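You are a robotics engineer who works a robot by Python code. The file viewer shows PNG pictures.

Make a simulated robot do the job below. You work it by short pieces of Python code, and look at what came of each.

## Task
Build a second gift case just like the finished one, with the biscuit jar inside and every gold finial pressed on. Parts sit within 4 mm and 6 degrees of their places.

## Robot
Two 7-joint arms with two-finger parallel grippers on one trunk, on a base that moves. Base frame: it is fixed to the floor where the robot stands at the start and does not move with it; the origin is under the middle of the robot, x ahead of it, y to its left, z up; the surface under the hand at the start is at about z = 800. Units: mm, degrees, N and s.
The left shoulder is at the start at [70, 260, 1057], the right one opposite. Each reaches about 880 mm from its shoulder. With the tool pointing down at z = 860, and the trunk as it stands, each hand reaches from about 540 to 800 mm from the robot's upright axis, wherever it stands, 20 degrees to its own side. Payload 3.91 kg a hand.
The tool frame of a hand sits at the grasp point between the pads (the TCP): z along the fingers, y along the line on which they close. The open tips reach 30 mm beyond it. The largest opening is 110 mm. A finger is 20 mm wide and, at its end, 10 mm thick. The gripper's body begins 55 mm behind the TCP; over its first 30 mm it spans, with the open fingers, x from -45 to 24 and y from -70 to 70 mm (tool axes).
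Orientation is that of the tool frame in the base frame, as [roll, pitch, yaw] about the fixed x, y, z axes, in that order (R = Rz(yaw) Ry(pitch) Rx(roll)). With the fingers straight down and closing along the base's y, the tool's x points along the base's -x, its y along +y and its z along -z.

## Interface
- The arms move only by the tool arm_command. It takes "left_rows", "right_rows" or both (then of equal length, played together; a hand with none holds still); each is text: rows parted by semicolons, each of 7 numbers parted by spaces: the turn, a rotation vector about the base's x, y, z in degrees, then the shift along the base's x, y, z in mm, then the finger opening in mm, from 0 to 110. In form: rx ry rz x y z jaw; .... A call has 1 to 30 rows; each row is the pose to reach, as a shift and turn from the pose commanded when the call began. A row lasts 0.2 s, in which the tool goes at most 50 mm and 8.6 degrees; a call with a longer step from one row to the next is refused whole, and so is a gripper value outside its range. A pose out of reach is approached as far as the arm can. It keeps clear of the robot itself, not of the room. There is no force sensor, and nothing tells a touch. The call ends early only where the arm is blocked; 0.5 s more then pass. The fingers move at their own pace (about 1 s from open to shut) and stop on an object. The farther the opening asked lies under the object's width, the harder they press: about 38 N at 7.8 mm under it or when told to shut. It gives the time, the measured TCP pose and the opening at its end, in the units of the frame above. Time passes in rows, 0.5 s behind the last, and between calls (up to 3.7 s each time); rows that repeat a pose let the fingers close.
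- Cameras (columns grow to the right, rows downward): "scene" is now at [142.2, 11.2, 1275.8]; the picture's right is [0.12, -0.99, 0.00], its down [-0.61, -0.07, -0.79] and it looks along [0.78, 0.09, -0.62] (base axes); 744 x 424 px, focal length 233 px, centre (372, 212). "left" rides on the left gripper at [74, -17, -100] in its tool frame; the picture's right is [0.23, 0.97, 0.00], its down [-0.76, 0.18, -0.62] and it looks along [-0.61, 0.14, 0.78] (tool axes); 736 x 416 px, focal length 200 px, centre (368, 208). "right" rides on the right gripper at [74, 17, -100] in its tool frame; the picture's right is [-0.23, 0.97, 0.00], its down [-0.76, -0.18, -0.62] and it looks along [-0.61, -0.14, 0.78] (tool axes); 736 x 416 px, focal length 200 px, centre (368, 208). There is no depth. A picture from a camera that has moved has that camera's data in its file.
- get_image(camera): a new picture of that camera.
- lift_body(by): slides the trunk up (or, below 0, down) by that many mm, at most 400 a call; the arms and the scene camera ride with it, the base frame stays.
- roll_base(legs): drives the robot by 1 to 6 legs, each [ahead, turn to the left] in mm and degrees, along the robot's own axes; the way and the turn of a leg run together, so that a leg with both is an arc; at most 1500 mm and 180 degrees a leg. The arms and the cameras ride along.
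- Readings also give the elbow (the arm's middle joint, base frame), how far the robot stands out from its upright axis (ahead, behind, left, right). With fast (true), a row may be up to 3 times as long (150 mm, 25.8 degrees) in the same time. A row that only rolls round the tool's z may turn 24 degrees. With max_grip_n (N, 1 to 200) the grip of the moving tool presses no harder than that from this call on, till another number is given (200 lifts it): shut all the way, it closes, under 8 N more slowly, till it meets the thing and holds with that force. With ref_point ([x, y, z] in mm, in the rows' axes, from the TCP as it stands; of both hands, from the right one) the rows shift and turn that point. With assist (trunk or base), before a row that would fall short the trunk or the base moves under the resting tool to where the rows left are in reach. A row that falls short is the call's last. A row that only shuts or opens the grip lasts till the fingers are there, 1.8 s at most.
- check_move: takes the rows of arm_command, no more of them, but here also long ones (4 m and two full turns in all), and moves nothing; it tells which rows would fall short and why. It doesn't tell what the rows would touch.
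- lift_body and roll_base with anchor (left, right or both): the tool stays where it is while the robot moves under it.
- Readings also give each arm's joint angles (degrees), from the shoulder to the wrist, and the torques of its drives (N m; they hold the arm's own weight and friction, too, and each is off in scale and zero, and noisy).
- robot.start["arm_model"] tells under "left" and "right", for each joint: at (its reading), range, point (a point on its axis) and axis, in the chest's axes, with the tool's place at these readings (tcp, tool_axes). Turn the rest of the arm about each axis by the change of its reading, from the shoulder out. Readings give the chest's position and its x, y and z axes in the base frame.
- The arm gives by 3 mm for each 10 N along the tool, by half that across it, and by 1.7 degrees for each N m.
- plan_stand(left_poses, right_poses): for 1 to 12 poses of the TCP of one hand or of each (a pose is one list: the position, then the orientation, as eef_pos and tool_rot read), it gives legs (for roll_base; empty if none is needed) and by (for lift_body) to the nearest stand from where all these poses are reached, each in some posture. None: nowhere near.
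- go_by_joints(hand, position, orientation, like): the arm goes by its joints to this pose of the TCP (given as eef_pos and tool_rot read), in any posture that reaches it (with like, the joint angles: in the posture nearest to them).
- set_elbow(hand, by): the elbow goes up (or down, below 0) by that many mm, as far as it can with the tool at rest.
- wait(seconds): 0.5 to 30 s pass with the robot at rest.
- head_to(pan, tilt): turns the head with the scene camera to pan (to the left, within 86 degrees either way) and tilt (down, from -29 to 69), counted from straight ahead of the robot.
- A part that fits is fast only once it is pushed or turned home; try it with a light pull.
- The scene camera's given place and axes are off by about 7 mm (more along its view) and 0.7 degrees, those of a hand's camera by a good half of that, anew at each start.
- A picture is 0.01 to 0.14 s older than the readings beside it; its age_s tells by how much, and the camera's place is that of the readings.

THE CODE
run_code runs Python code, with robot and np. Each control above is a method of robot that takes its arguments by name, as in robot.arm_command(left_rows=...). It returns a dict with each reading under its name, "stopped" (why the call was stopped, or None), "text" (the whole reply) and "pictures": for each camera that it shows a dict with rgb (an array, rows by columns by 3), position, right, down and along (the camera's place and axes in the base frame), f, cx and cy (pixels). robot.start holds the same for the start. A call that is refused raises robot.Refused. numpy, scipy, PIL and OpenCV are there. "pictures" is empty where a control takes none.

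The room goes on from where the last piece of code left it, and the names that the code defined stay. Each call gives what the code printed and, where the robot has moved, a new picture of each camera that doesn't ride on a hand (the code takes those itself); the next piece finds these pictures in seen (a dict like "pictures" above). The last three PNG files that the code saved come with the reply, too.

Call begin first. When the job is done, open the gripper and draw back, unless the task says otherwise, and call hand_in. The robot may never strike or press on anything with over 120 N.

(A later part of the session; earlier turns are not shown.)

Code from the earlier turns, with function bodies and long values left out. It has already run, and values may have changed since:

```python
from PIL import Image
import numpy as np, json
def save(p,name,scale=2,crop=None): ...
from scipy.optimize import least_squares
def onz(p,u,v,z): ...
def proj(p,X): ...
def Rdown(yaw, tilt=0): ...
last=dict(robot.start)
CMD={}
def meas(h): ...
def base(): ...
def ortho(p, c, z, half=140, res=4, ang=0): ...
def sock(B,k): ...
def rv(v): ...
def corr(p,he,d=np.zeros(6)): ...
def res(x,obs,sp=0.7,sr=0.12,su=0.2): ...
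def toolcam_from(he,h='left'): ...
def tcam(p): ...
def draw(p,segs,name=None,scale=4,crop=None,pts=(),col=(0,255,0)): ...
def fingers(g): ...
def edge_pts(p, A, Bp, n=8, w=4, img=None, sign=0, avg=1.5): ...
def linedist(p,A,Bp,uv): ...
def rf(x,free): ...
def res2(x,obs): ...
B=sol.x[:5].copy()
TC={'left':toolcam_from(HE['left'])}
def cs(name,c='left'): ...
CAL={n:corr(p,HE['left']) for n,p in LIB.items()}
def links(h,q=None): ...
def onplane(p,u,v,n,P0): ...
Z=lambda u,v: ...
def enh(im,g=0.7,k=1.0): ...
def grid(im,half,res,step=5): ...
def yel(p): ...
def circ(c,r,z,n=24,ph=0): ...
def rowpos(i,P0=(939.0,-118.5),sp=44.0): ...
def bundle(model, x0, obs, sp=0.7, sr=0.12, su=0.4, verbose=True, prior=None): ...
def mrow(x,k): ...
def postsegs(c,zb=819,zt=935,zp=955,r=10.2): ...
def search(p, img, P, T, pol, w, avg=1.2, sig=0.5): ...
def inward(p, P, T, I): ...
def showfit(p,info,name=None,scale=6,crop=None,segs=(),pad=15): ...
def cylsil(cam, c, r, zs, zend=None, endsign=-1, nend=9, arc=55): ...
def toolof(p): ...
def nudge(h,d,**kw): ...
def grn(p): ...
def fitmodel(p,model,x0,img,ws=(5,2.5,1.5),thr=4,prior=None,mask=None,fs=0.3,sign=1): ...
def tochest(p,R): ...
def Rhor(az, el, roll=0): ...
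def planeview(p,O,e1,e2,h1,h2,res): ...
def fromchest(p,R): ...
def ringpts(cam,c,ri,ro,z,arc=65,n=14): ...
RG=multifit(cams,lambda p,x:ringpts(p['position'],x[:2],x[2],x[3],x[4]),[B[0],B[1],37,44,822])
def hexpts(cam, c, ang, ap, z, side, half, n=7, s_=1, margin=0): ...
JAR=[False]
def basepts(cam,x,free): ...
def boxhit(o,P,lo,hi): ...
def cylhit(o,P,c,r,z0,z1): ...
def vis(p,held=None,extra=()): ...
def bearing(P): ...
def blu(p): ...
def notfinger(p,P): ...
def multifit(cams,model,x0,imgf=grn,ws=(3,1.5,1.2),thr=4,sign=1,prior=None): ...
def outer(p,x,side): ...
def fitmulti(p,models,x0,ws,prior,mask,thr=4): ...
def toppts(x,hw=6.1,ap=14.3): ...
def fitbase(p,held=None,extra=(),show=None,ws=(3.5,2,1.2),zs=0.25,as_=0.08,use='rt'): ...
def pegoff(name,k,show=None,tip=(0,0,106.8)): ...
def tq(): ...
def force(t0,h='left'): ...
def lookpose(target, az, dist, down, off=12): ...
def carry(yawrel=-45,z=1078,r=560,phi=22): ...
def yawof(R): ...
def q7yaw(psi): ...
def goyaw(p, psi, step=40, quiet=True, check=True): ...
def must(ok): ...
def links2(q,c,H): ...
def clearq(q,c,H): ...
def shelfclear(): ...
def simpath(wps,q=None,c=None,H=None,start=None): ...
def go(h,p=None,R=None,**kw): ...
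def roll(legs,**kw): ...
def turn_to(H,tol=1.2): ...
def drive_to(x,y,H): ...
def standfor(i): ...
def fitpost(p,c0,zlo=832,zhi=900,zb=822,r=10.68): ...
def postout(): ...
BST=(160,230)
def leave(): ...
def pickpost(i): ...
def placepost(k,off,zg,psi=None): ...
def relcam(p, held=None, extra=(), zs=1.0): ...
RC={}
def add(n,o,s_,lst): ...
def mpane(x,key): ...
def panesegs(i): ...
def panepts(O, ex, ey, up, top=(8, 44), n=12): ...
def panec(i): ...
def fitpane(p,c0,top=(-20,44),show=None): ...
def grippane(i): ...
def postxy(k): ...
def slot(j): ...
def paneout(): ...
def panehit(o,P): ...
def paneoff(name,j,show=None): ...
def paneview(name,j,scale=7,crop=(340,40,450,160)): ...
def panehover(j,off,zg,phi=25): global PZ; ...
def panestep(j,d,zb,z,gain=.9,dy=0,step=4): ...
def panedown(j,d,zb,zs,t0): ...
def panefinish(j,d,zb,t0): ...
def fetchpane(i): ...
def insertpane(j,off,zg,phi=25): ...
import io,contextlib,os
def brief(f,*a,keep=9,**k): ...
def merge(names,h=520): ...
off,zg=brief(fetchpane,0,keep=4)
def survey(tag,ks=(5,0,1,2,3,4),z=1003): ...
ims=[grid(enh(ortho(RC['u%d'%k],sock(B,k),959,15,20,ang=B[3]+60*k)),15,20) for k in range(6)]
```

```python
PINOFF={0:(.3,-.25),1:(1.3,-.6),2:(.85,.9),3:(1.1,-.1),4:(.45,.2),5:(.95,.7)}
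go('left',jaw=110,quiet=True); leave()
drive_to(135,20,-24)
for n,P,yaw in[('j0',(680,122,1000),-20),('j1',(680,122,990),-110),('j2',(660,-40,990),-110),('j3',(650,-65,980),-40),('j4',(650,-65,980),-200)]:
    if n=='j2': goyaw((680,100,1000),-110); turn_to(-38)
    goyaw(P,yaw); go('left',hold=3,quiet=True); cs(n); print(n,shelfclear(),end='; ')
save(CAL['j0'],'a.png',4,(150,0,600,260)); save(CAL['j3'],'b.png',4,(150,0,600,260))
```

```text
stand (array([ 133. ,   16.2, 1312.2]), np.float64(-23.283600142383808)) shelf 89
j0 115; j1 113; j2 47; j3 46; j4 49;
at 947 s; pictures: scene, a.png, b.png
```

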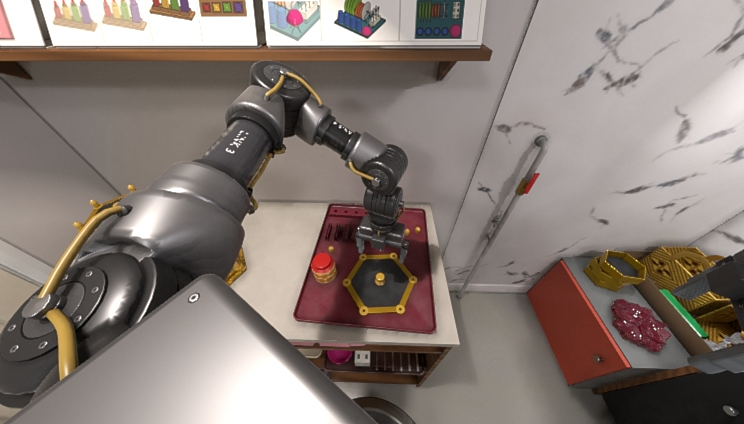

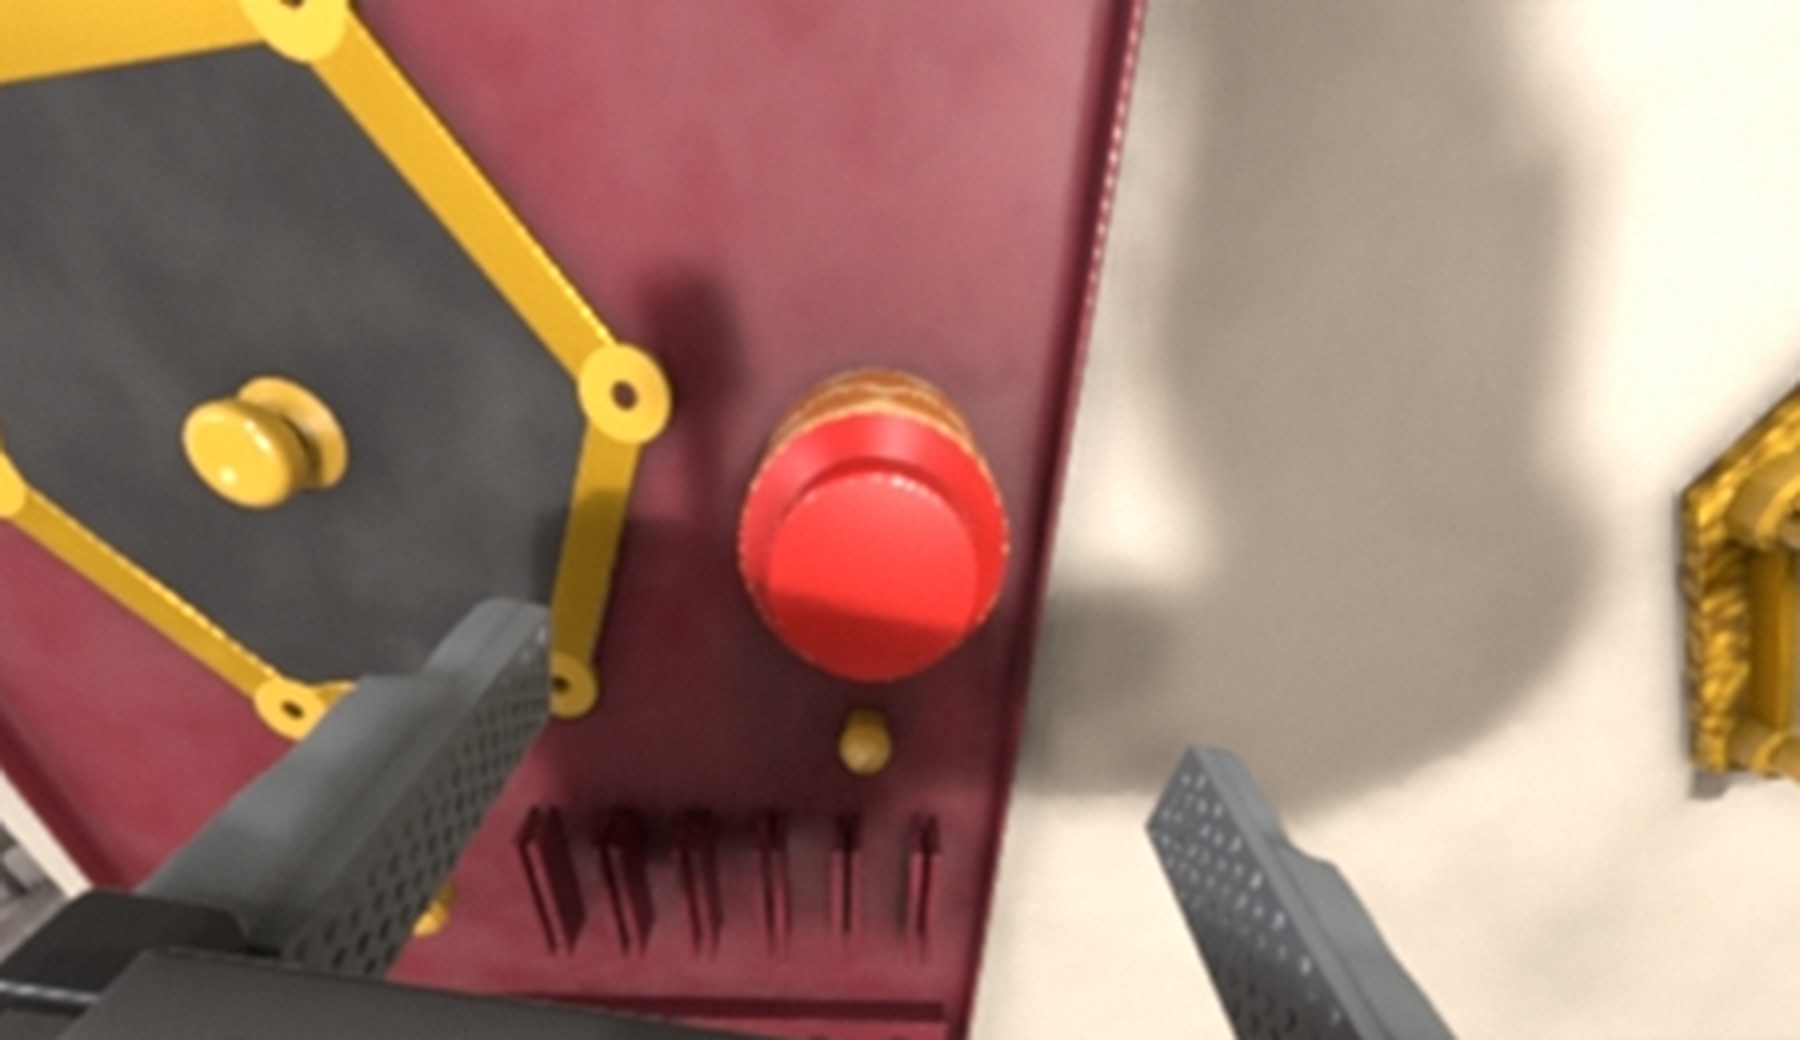

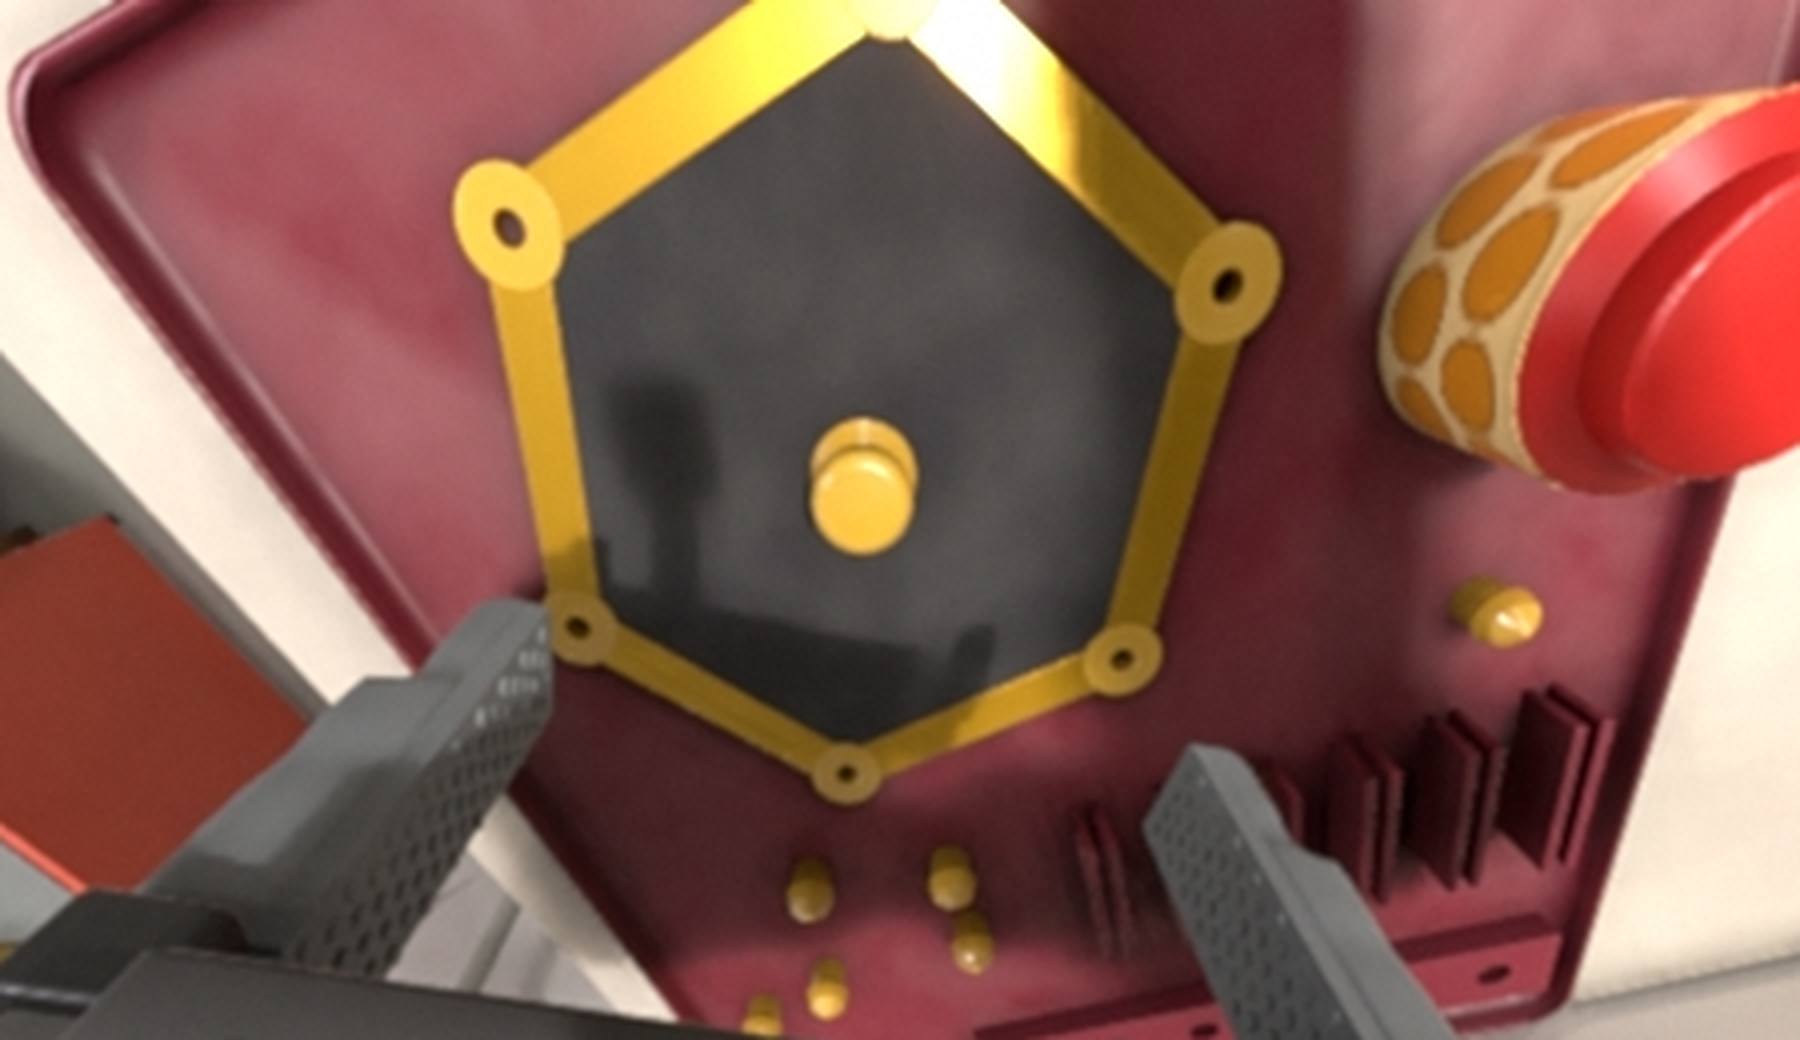

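```python
def jarsegs(J): return [circ(J,J[2],806,40),circ(J,J[2],J[3],40),circ(J,J[4],J[5],40)]
J=[680,121,35,863,26,886]
def around(p,X,h):
    uv=proj(p,X); return (uv[0]-h,max(0,uv[1]-h),uv[0]+h,max(0,uv[1]-h)+2*h)
def jarshow(J):
    ims=[]
    for n in('j0','j1','j2','pn2'):
        cr=[int(c) for c in around(CAL[n],[680,121,850],60)]; cr[2]=cr[0]+120; cr[3]=cr[1]+120
        ims.append(draw(CAL[n],jarsegs(J),None,6,cr))
    Image.fromarray(np.vstack([np.hstack(ims[:2]),np.hstack(ims[2:])])).save('a.png')
jarshow(J)
```

```text
at 947 s; pictures: a.png
```

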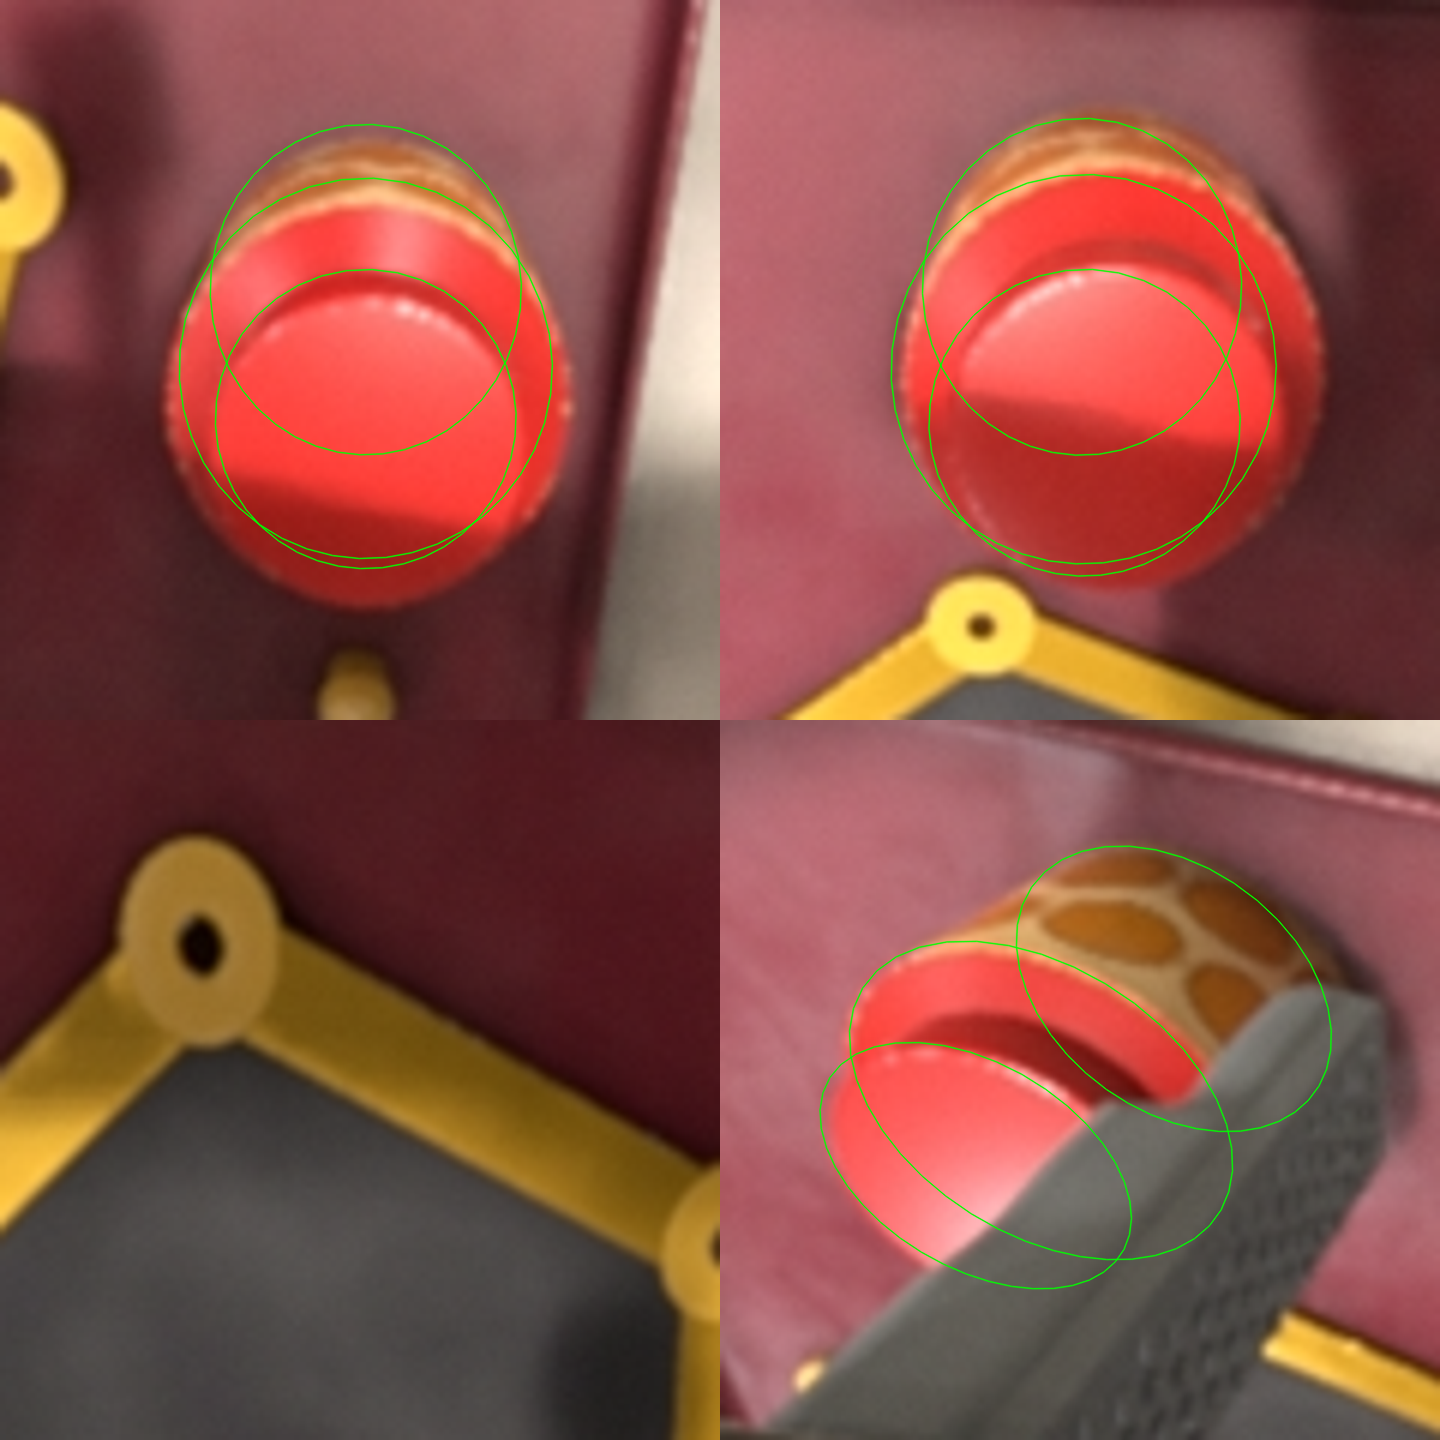

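```python
def org(n): 
    cr=around(CAL[n],[680,121,850],60); return int(cr[0]),int(cr[1])
pts=[]
def addc(n,o,s_,which,lst,dx=0,dy=0):
    for u,v in lst: pts.append((n,which,o[0]+(u-dx)/s_,o[1]+(v-dy)/s_))
addc('j0',org('j0'),6,'sh',[(166,405),(572,405),(370,203),(240,250),(500,250),(190,495)])
addc('j0',org('j0'),6,'cap',[(370,608),(370,293),(270,325),(470,328),(260,560),(480,560)])
addc('j0',org('j0'),6,'bot',[(370,142),(300,160),(440,160)])
addc('j1',org('j1'),6,'sh',[(902,375),(1324,375),(1110,163),(980,208),(1250,212),(1295,480)],720)
addc('j1',org('j1'),6,'cap',[(1113,591),(1113,262),(1010,300),(1210,295),(955,400),(990,535)],720)
addc('j1',org('j1'),6,'bot',[(1110,108),(1030,130),(1190,130)],720)
addc('pn2',org('pn2'),6,'sh',[(853,1030),(900,965),(990,948),(1100,982),(1190,1052)],720,720)
addc('pn2',org('pn2'),6,'cap',[(826,1120),(860,1062),(930,1046),(1010,1065),(1080,1108),(860,1205),(920,1258)],720,720)
addc('pn2',org('pn2'),6,'bot',[(1140,846),(1230,872),(1310,935)],720,720)
addc('j3',(150,0),4,'sh',[(1518,400),(1545,305),(1620,200),(1720,115),(1560,482),(1620,494)])
addc('j3',(150,0),4,'cap',[(1620,400),(1655,305),(1740,212),(1660,467),(1720,475)])
addc('j3',(150,0),4,'bot',[(1378,350),(1400,280),(1460,195)])
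def rj(x):
    out=[]
    for n,w,u,v in pts:
        r_,z={'sh':(x[2],x[3]),'cap':(x[4],x[5]),'bot':(x[7],x[6])}[w]
        out.append(np.linalg.norm(onz(CAL[n],u,v,z)[:2]-x[:2])-r_)
    return np.r_[out,(x[6]-807)/3]
so=least_squares(rj,[685,120,36,868,27,890,806,36],loss='soft_l1'); print(so.x,so.fun.std()); J=so.x; jarshow(J)
```

```text
[684.63 120.56  37.15 869.54  27.59 888.63 808.98  36.78] 0.6582419078101959
at 947 s; pictures: a.png
```

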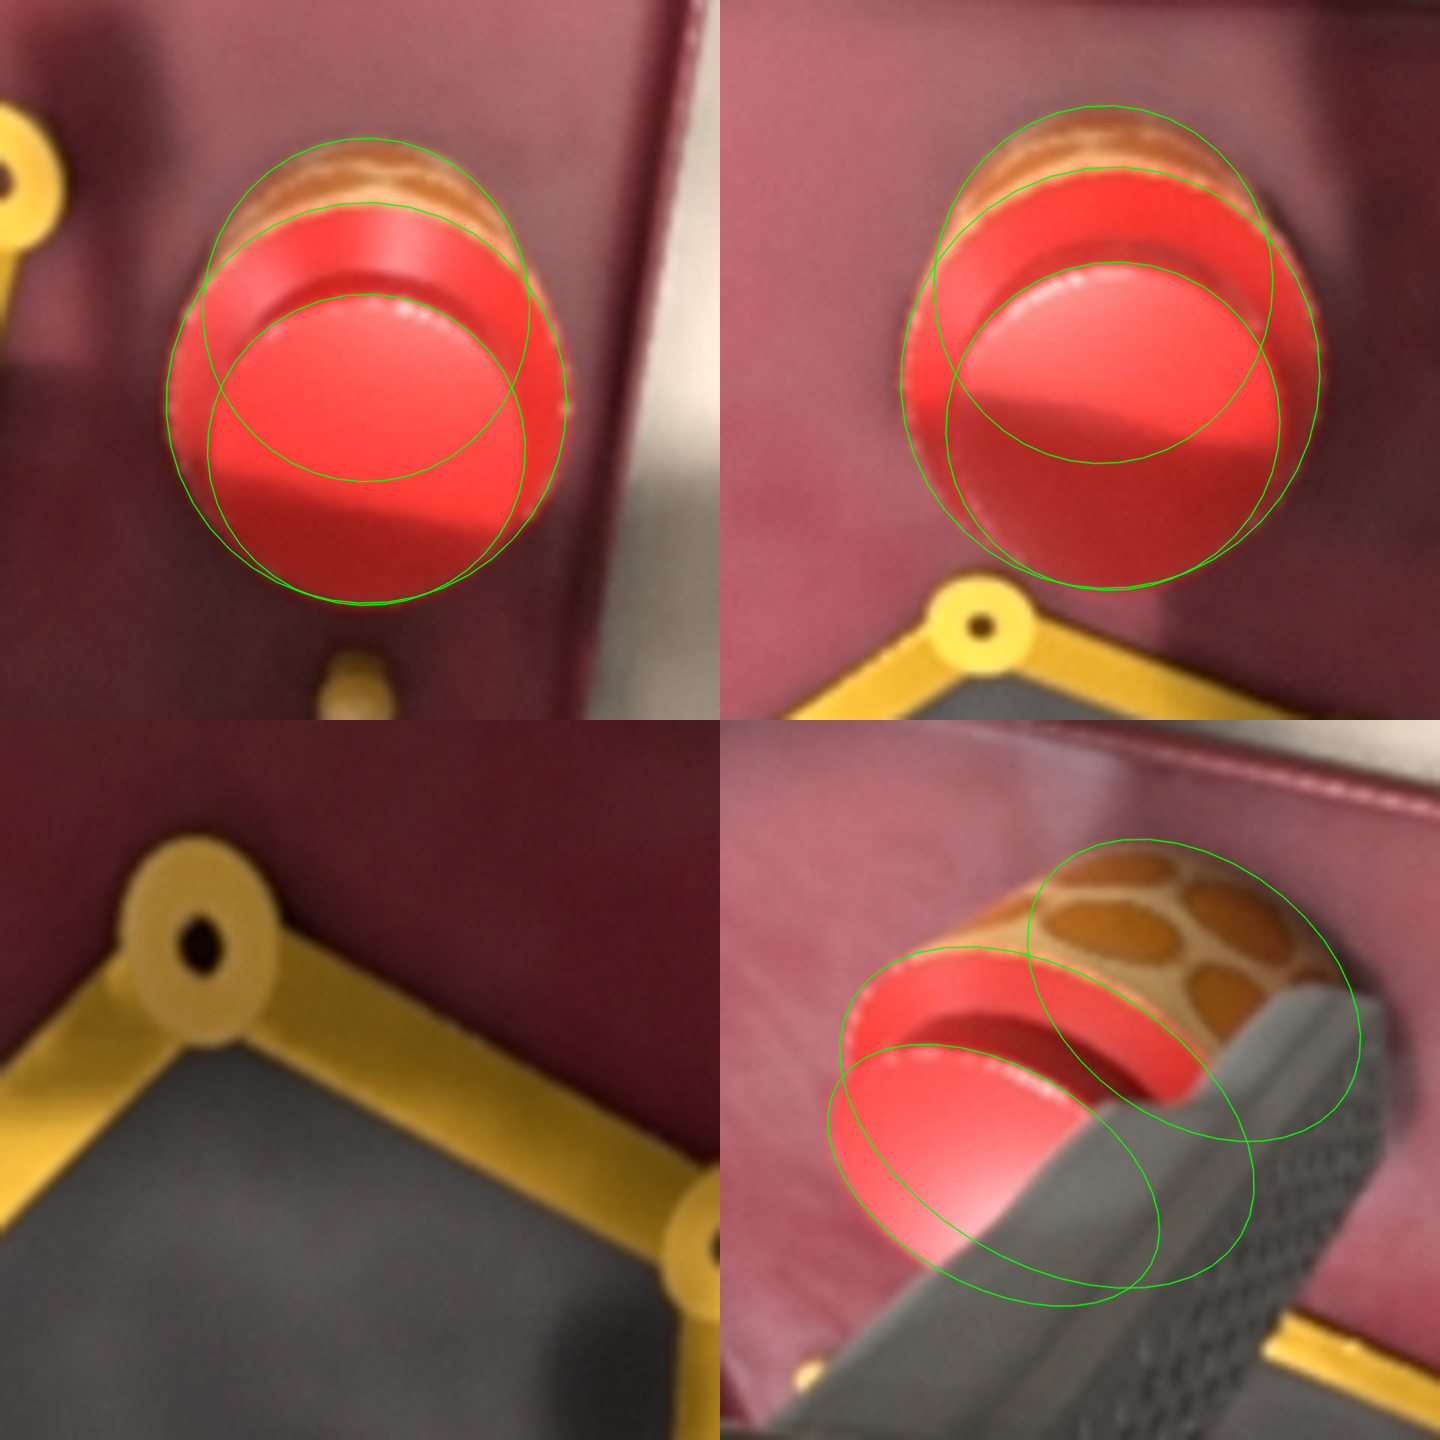

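```python
def gch(p):
    if 'gc' not in p: p['gc']=np.sqrt(p['rgb'][...,1].astype(float))*16
    return p['gc']
def arcpts(cam,c,r,z,a1,a2,n,inw=1):
    a0=np.arctan2(*(cam[:2]-c[:2])[::-1]); a=a0+np.radians(np.linspace(a1,a2,n)); e=np.stack([np.cos(a),np.sin(a),0*a],1)
    return np.array([c[0],c[1],z])+r*e,np.stack([-e[:,1],e[:,0],0*a],1),-e*inw
def fitjar(p,c0,show=None):
    ms=[(lambda x:arcpts(p['position'],x[:2],x[2],J[3],-55,55,30,-1),gch(p),1)]
    x,inf=fitmulti(p,ms,[c0[0],c0[1],J[2]-.3],(5,2.5,1.5),lambda x:[(x[2]-J[2]+.3)*1.0],vis(p))
    if show: showfit(p,inf,show,5,pad=45,segs=jarsegs([x[0],x[1],*J[2:]]))
    return x,inf
for n in('j0','j1'): x,inf=fitjar(CAL[n],J); print(x,inf['n'],inf['mad'])
goyaw((660,20,1000),-110); turn_to(-22); YJ=-40
go('left',jaw=92,quiet=True)
goyaw((J[0],J[1],945),YJ,step=25); go('left',hold=3,quiet=True)
for z in(910,882,None):
    a=cs('jg'); tp,tR=toolof(a); x,inf=fitjar(a,J,'a.png'); d=x[:2]-tp[:2]; print(x,inf['n'],inf['mad'],d,tp[2])
    assert np.linalg.norm(x[:2]-J[:2])<4
    if z: must(go('left',p=CMD['left'][0]+[d[0]*.85,d[1]*.85,z-tp[2]],step=10,hold=2,quiet=True))
```

```text
[683.06 121.29  34.93] 30 0.07
[685.08 121.18  35.73] 30 0.08
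[683.98 119.74  35.82] 30 0.1 [-1.15  2.43] 946.2487955120035
[683.72 121.1   36.15] 30 0.1 [2.15 0.22] 907.8812360393342
[683.79 120.26  36.45] 30 0.1 [-1.25 -0.15] 883.69120169445
at 958 s; pictures: scene, a.png
```

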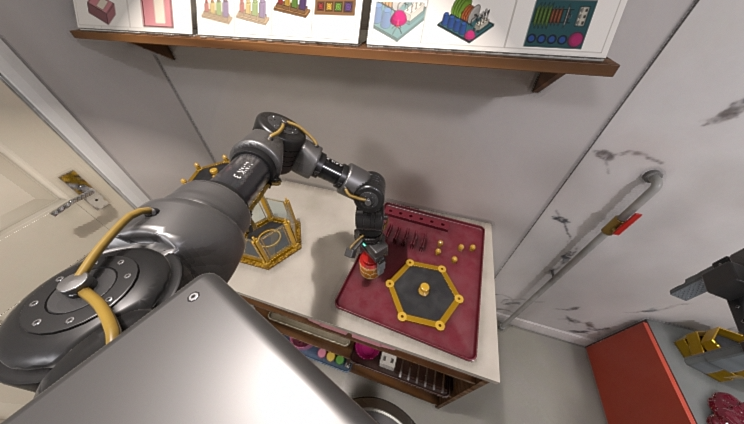

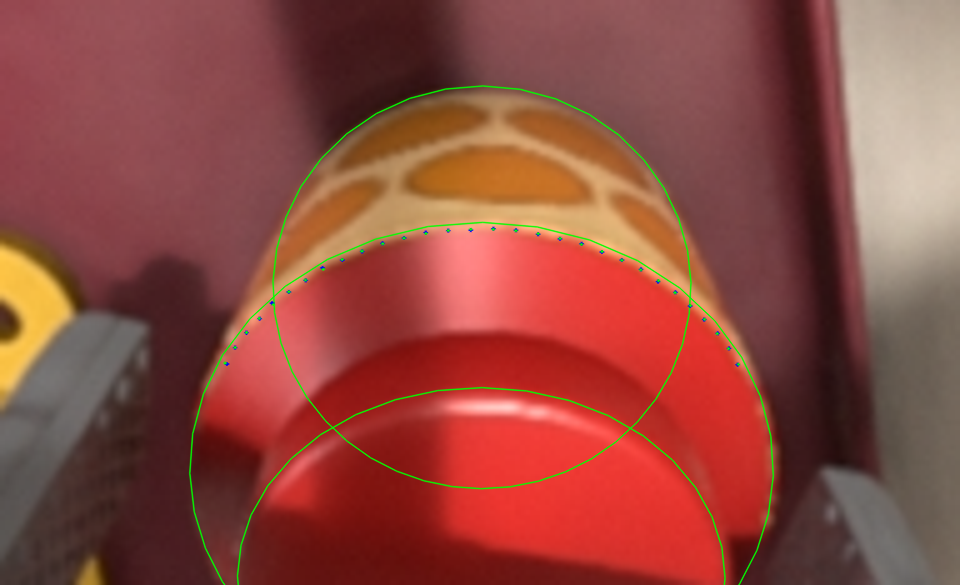

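```python
nudge('left',(d[0]*.7,d[1]*.7,-1),hold=2,quiet=True)
go('left',jaw=0,hold=2)
a=cs('jg2'); tp,tR=toolof(a); x,inf=fitjar(a,J); joff=tR.T@np.r_[x[:2]-tp[:2],0]; zj=(tp[2]+meas('left')[0][2])/2; print(x,joff,zj,last['left_finger_gap'])
t0=tq(); nudge('left',(0,0,15),step=5,hold=2,quiet=True); print(force(t0))
b=cs('jl'); Image.fromarray(np.hstack([draw(q,[],scale=3,crop=(240,20,500,260)) for q in(a,b)])).save('a.png')
```

```text
left pos [685.4, 120.0, 881.2] err [ 0.8  -2.71 -0.67] [0.05 0.22 0.  ] gap 73.2 q [84.8, 38.7, -119.6, 100.9, -58.3, -9.7, 132.3] stop None
[684.23 120.63  36.51] [-0.24 -0.24 -0.  ] 881.6199462268029 73.2
[-0.95 -0.8   0.04]
at 961 s; pictures: scene, a.png
```

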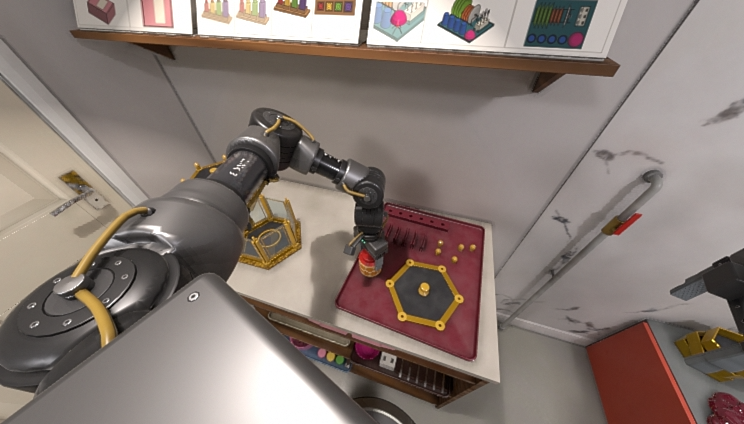

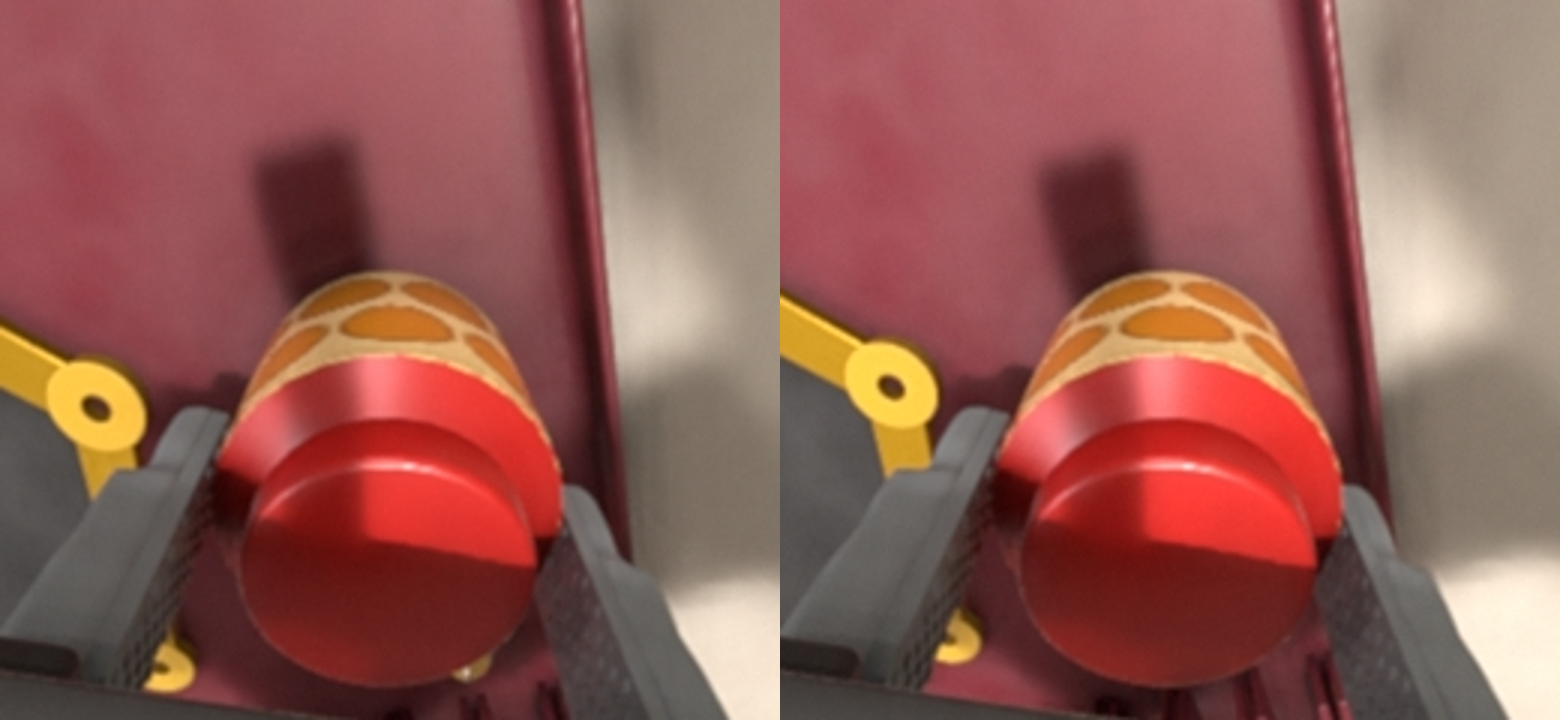

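```python
p=CMD['left'][0]; must(go('left',p=(p[0],p[1],1078),step=25,quiet=True))
P,R=carry(); goyaw(P,base()[1]-45,step=30)
drive_to(*BST,-2)
JZ=zj-806
def jaroff(name):
    a=cs(name); tp0,_=toolof(a); zb=tp0[2]-JZ
    q=relcam(a,None,(panehit,lambda o,P:cylhit(o,P,tp0,40,zb-1,zb+66)|cylhit(o,P,tp0,31,zb,zb+86)),zs=.6); RC[name]=q; tp,tR=toolof(q)
    bot=tp+tR@[joff[0],0,JZ]; d=np.array([RG[0],RG[1],0])-bot; m=meas('left'); d2=RG[:2]-(m[0]+m[1]@[joff[0],0,JZ])[:2]
    print('fit',q['fit'],'off',d[:2],'reading',d2,'bottom z %.1f'%bot[2],'cmd z %.1f'%CMD['left'][0][2]); return d,bot[2]
goyaw((B[0],B[1],1060),-33.16,step=30); go('left',hold=2,quiet=True); d,zb=jaroff('jp')
for z in(930,870,840,828):
    must(go('left',p=CMD['left'][0]+[d[0]*.8,d[1]*.8,z-zb],step=12,hold=3,quiet=True)); d,zb=jaroff('jp'); assert np.linalg.norm(d[:2])<5
save(RC['jp'],'a.png')
```

```text
stand (array([ 166. ,  234.4, 1316.7]), np.float64(-2.9119046837328284)) shelf 107
fit (array([ 0.66,  0.49,  0.73, -0.08]), 54, 0.09) off [ 3.4 -0.2] reading [ 1.94 -0.65] bottom z 986.3 cmd z 1060.0
fit (array([ 1.96, -0.38, -0.61,  0.02]), 55, 0.1) off [-0.49 -0.06] reading [-2.36 -1.05] bottom z 928.5 cmd z 1003.7
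fit (array([0.57, 1.45, 0.53, 0.09]), 52, 0.11) off [-1.66  0.26] reading [-1.96  0.25] bottom z 870.1 cmd z 945.2
fit (array([ 0.36,  0.05, -0.11,  0.01]), 42, 0.1) off [ 0.39 -0.32] reading [-1.49 -0.84] bottom z 839.9 cmd z 915.1
fit (array([0.  , 0.78, 0.01, 0.01]), 37, 0.12) off [ 0.5 -0. ] reading [-0.59  1.36] bottom z 827.7 cmd z 903.2
at 984 s; pictures: scene, a.png
```

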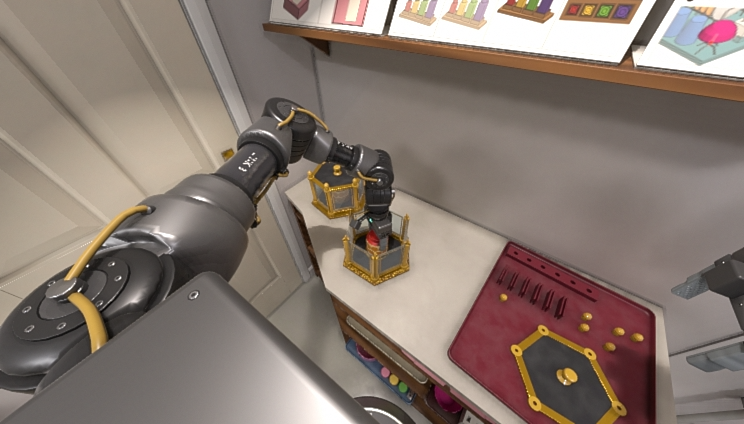

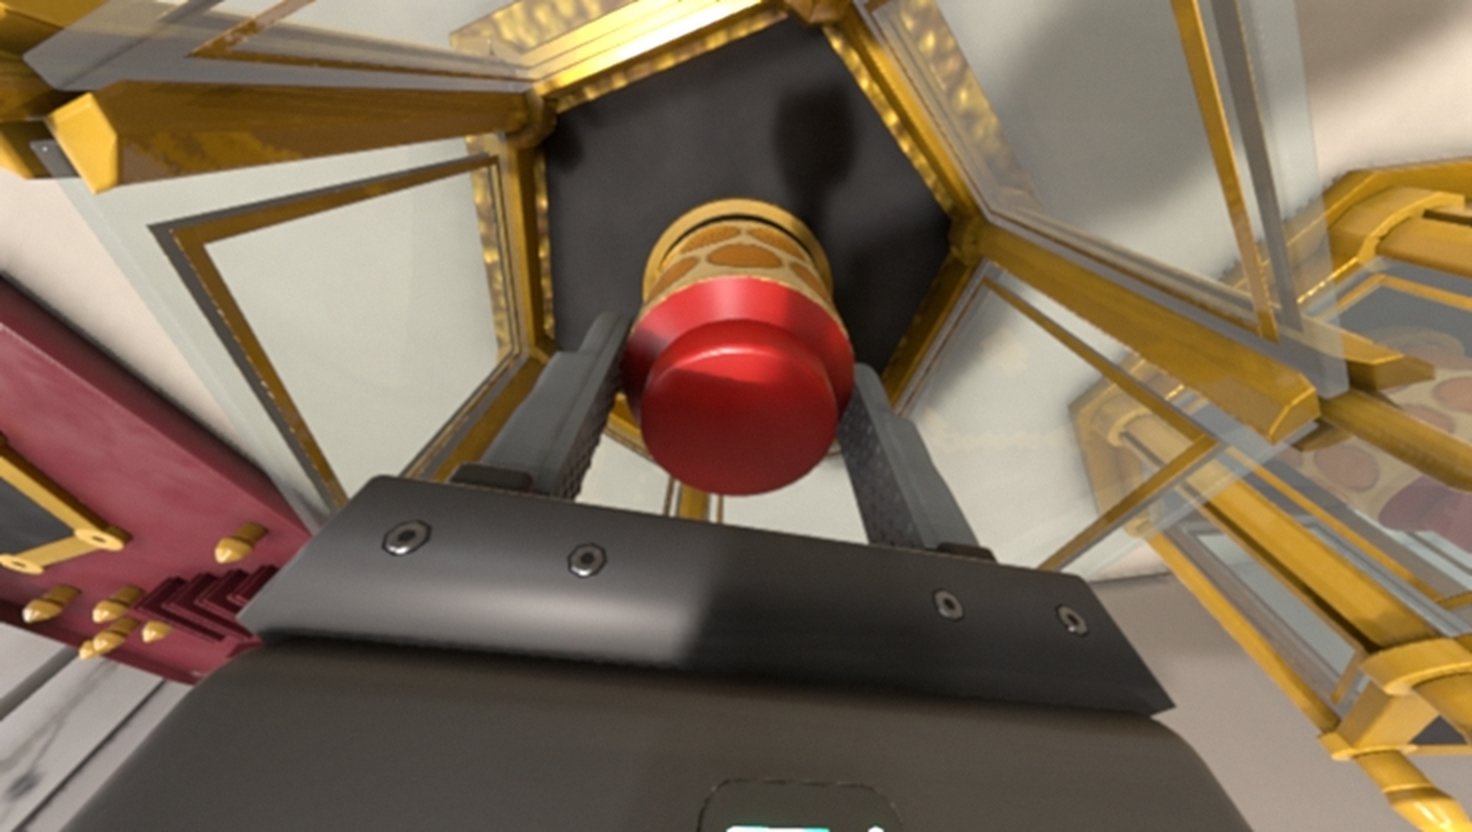

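```python
t0=tq()
for z in(823.5,819,815,811):
    must(go('left',p=CMD['left'][0]+[d[0]*.6,d[1]*.6,z-zb],step=2,hold=2,quiet=True)); d,zb=jaroff('jp'); F=force(t0); print('   F',F)
    if F[2]<-4.5 and zb-z>1.5: break
draw(RC['jp'],[],'a.png',5,(280,70,470,230));
```

```text
fit (array([-0.78,  1.9 ,  0.6 ,  0.  ]), 37, 0.11) off [0.1  0.08] reading [-1.09 -0.34] bottom z 822.7 cmd z 899.1
   F [ 0.3  -0.45 -0.93]
fit (array([ 0.52, -0.31,  0.65,  0.03]), 36, 0.11) off [ 0.36 -0.74] reading [-0.99 -0.54] bottom z 820.1 cmd z 895.3
   F [-0.   -1.21 -1.81]
fit (array([-0.07,  1.89,  0.56,  0.09]), 35, 0.1) off [-0.11 -0.52] reading [-0.49 -1.74] bottom z 815.2 cmd z 890.2
   F [ 0.83 -0.12 -2.29]
fit (array([ 0.14, -0.85,  0.55, -0.01]), 36, 0.1) off [ 0.46 -0.13] reading [-0.15  1.68] bottom z 812.6 cmd z 886.0
   F [ 0.21 -0.85 -4.87]
at 988 s; pictures: scene, a.png
```

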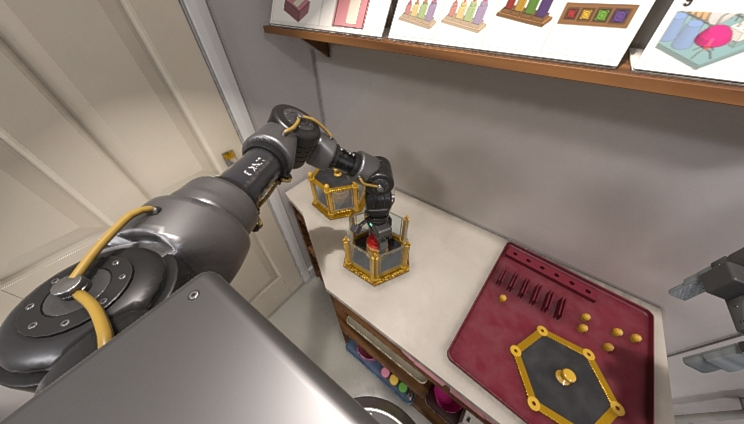

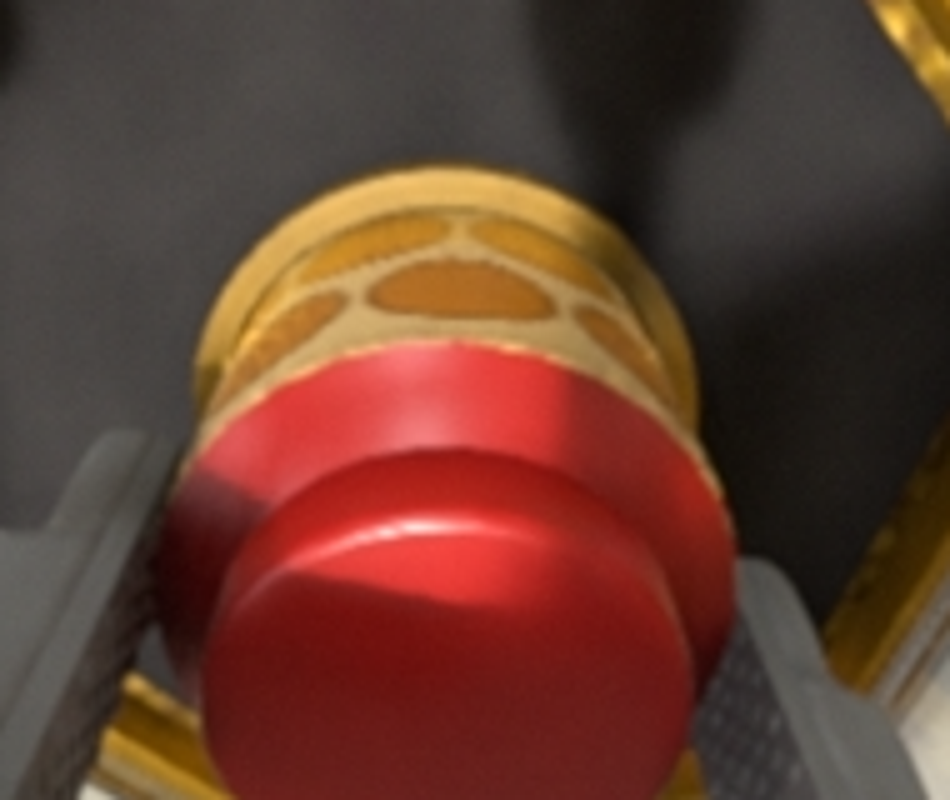

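```python
nudge('left',(0,0,-2),hold=2,quiet=True); d,zb=jaroff('jp'); print(force(t0))
nudge('left',(0,0,3),hold=1,quiet=True); go('left',jaw=88,hold=2,quiet=True)
p=CMD['left'][0]; must(go('left',p=(p[0],p[1],1010),step=15,hold=3,quiet=True)); JAR[0]=True
q=relcam(cs('ju'),None,(panehit,)); RC['ju']=q; print(q['fit'])
draw(q,[circ(RG,36.5,J[3]+7,40),circ(RG,27.3,J[5]+7,40)],'a.png',4,(230,10,520,240))
def lidc(L,k): 
    a=np.radians(L[2]+60*k); return np.array([L[0]+L[3]*np.cos(a),L[1]+L[3]*np.sin(a),L[4]])
def lidpts(cam,L,ro,ri,ks=range(6)):
    P=[];T=[];I=[]
    for k in ks:
        c=lidc(L,k); a0=np.radians(L[2]+60*k)
        for r_,angs,s_ in((ri,np.arange(0,360,30),1),(ro,np.r_[np.arange(-80,81,20),170,190],-1)):
            for a in a0+np.radians(angs):
                e=np.array([np.cos(a),np.sin(a),0]); P.append(c+r_*e);T.append([-e[1],e[0],0]);I.append(e*s_)
    return np.array(P),np.array(T),np.array(I)
L0=[637.5,-64,30,110,819]
ims=[]
for n in('j2','j3','j4'):
    ims.append(ortho(CAL[n],L0,817,135,2.2))
Image.fromarray(np.hstack(ims)).save('b.png')
```

```text
fit (array([ 0.04, -0.88,  0.46, -0.  ]), 36, 0.11) off [ 0.42 -0.12] reading [-0.15  1.78] bottom z 812.7 cmd z 884.0
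[  1.95  -1.66 -11.07]
(array([ 0.39, -0.12,  0.99, -0.08]), 53, 0.11)
at 992 s; pictures: scene, a.png, b.png
```

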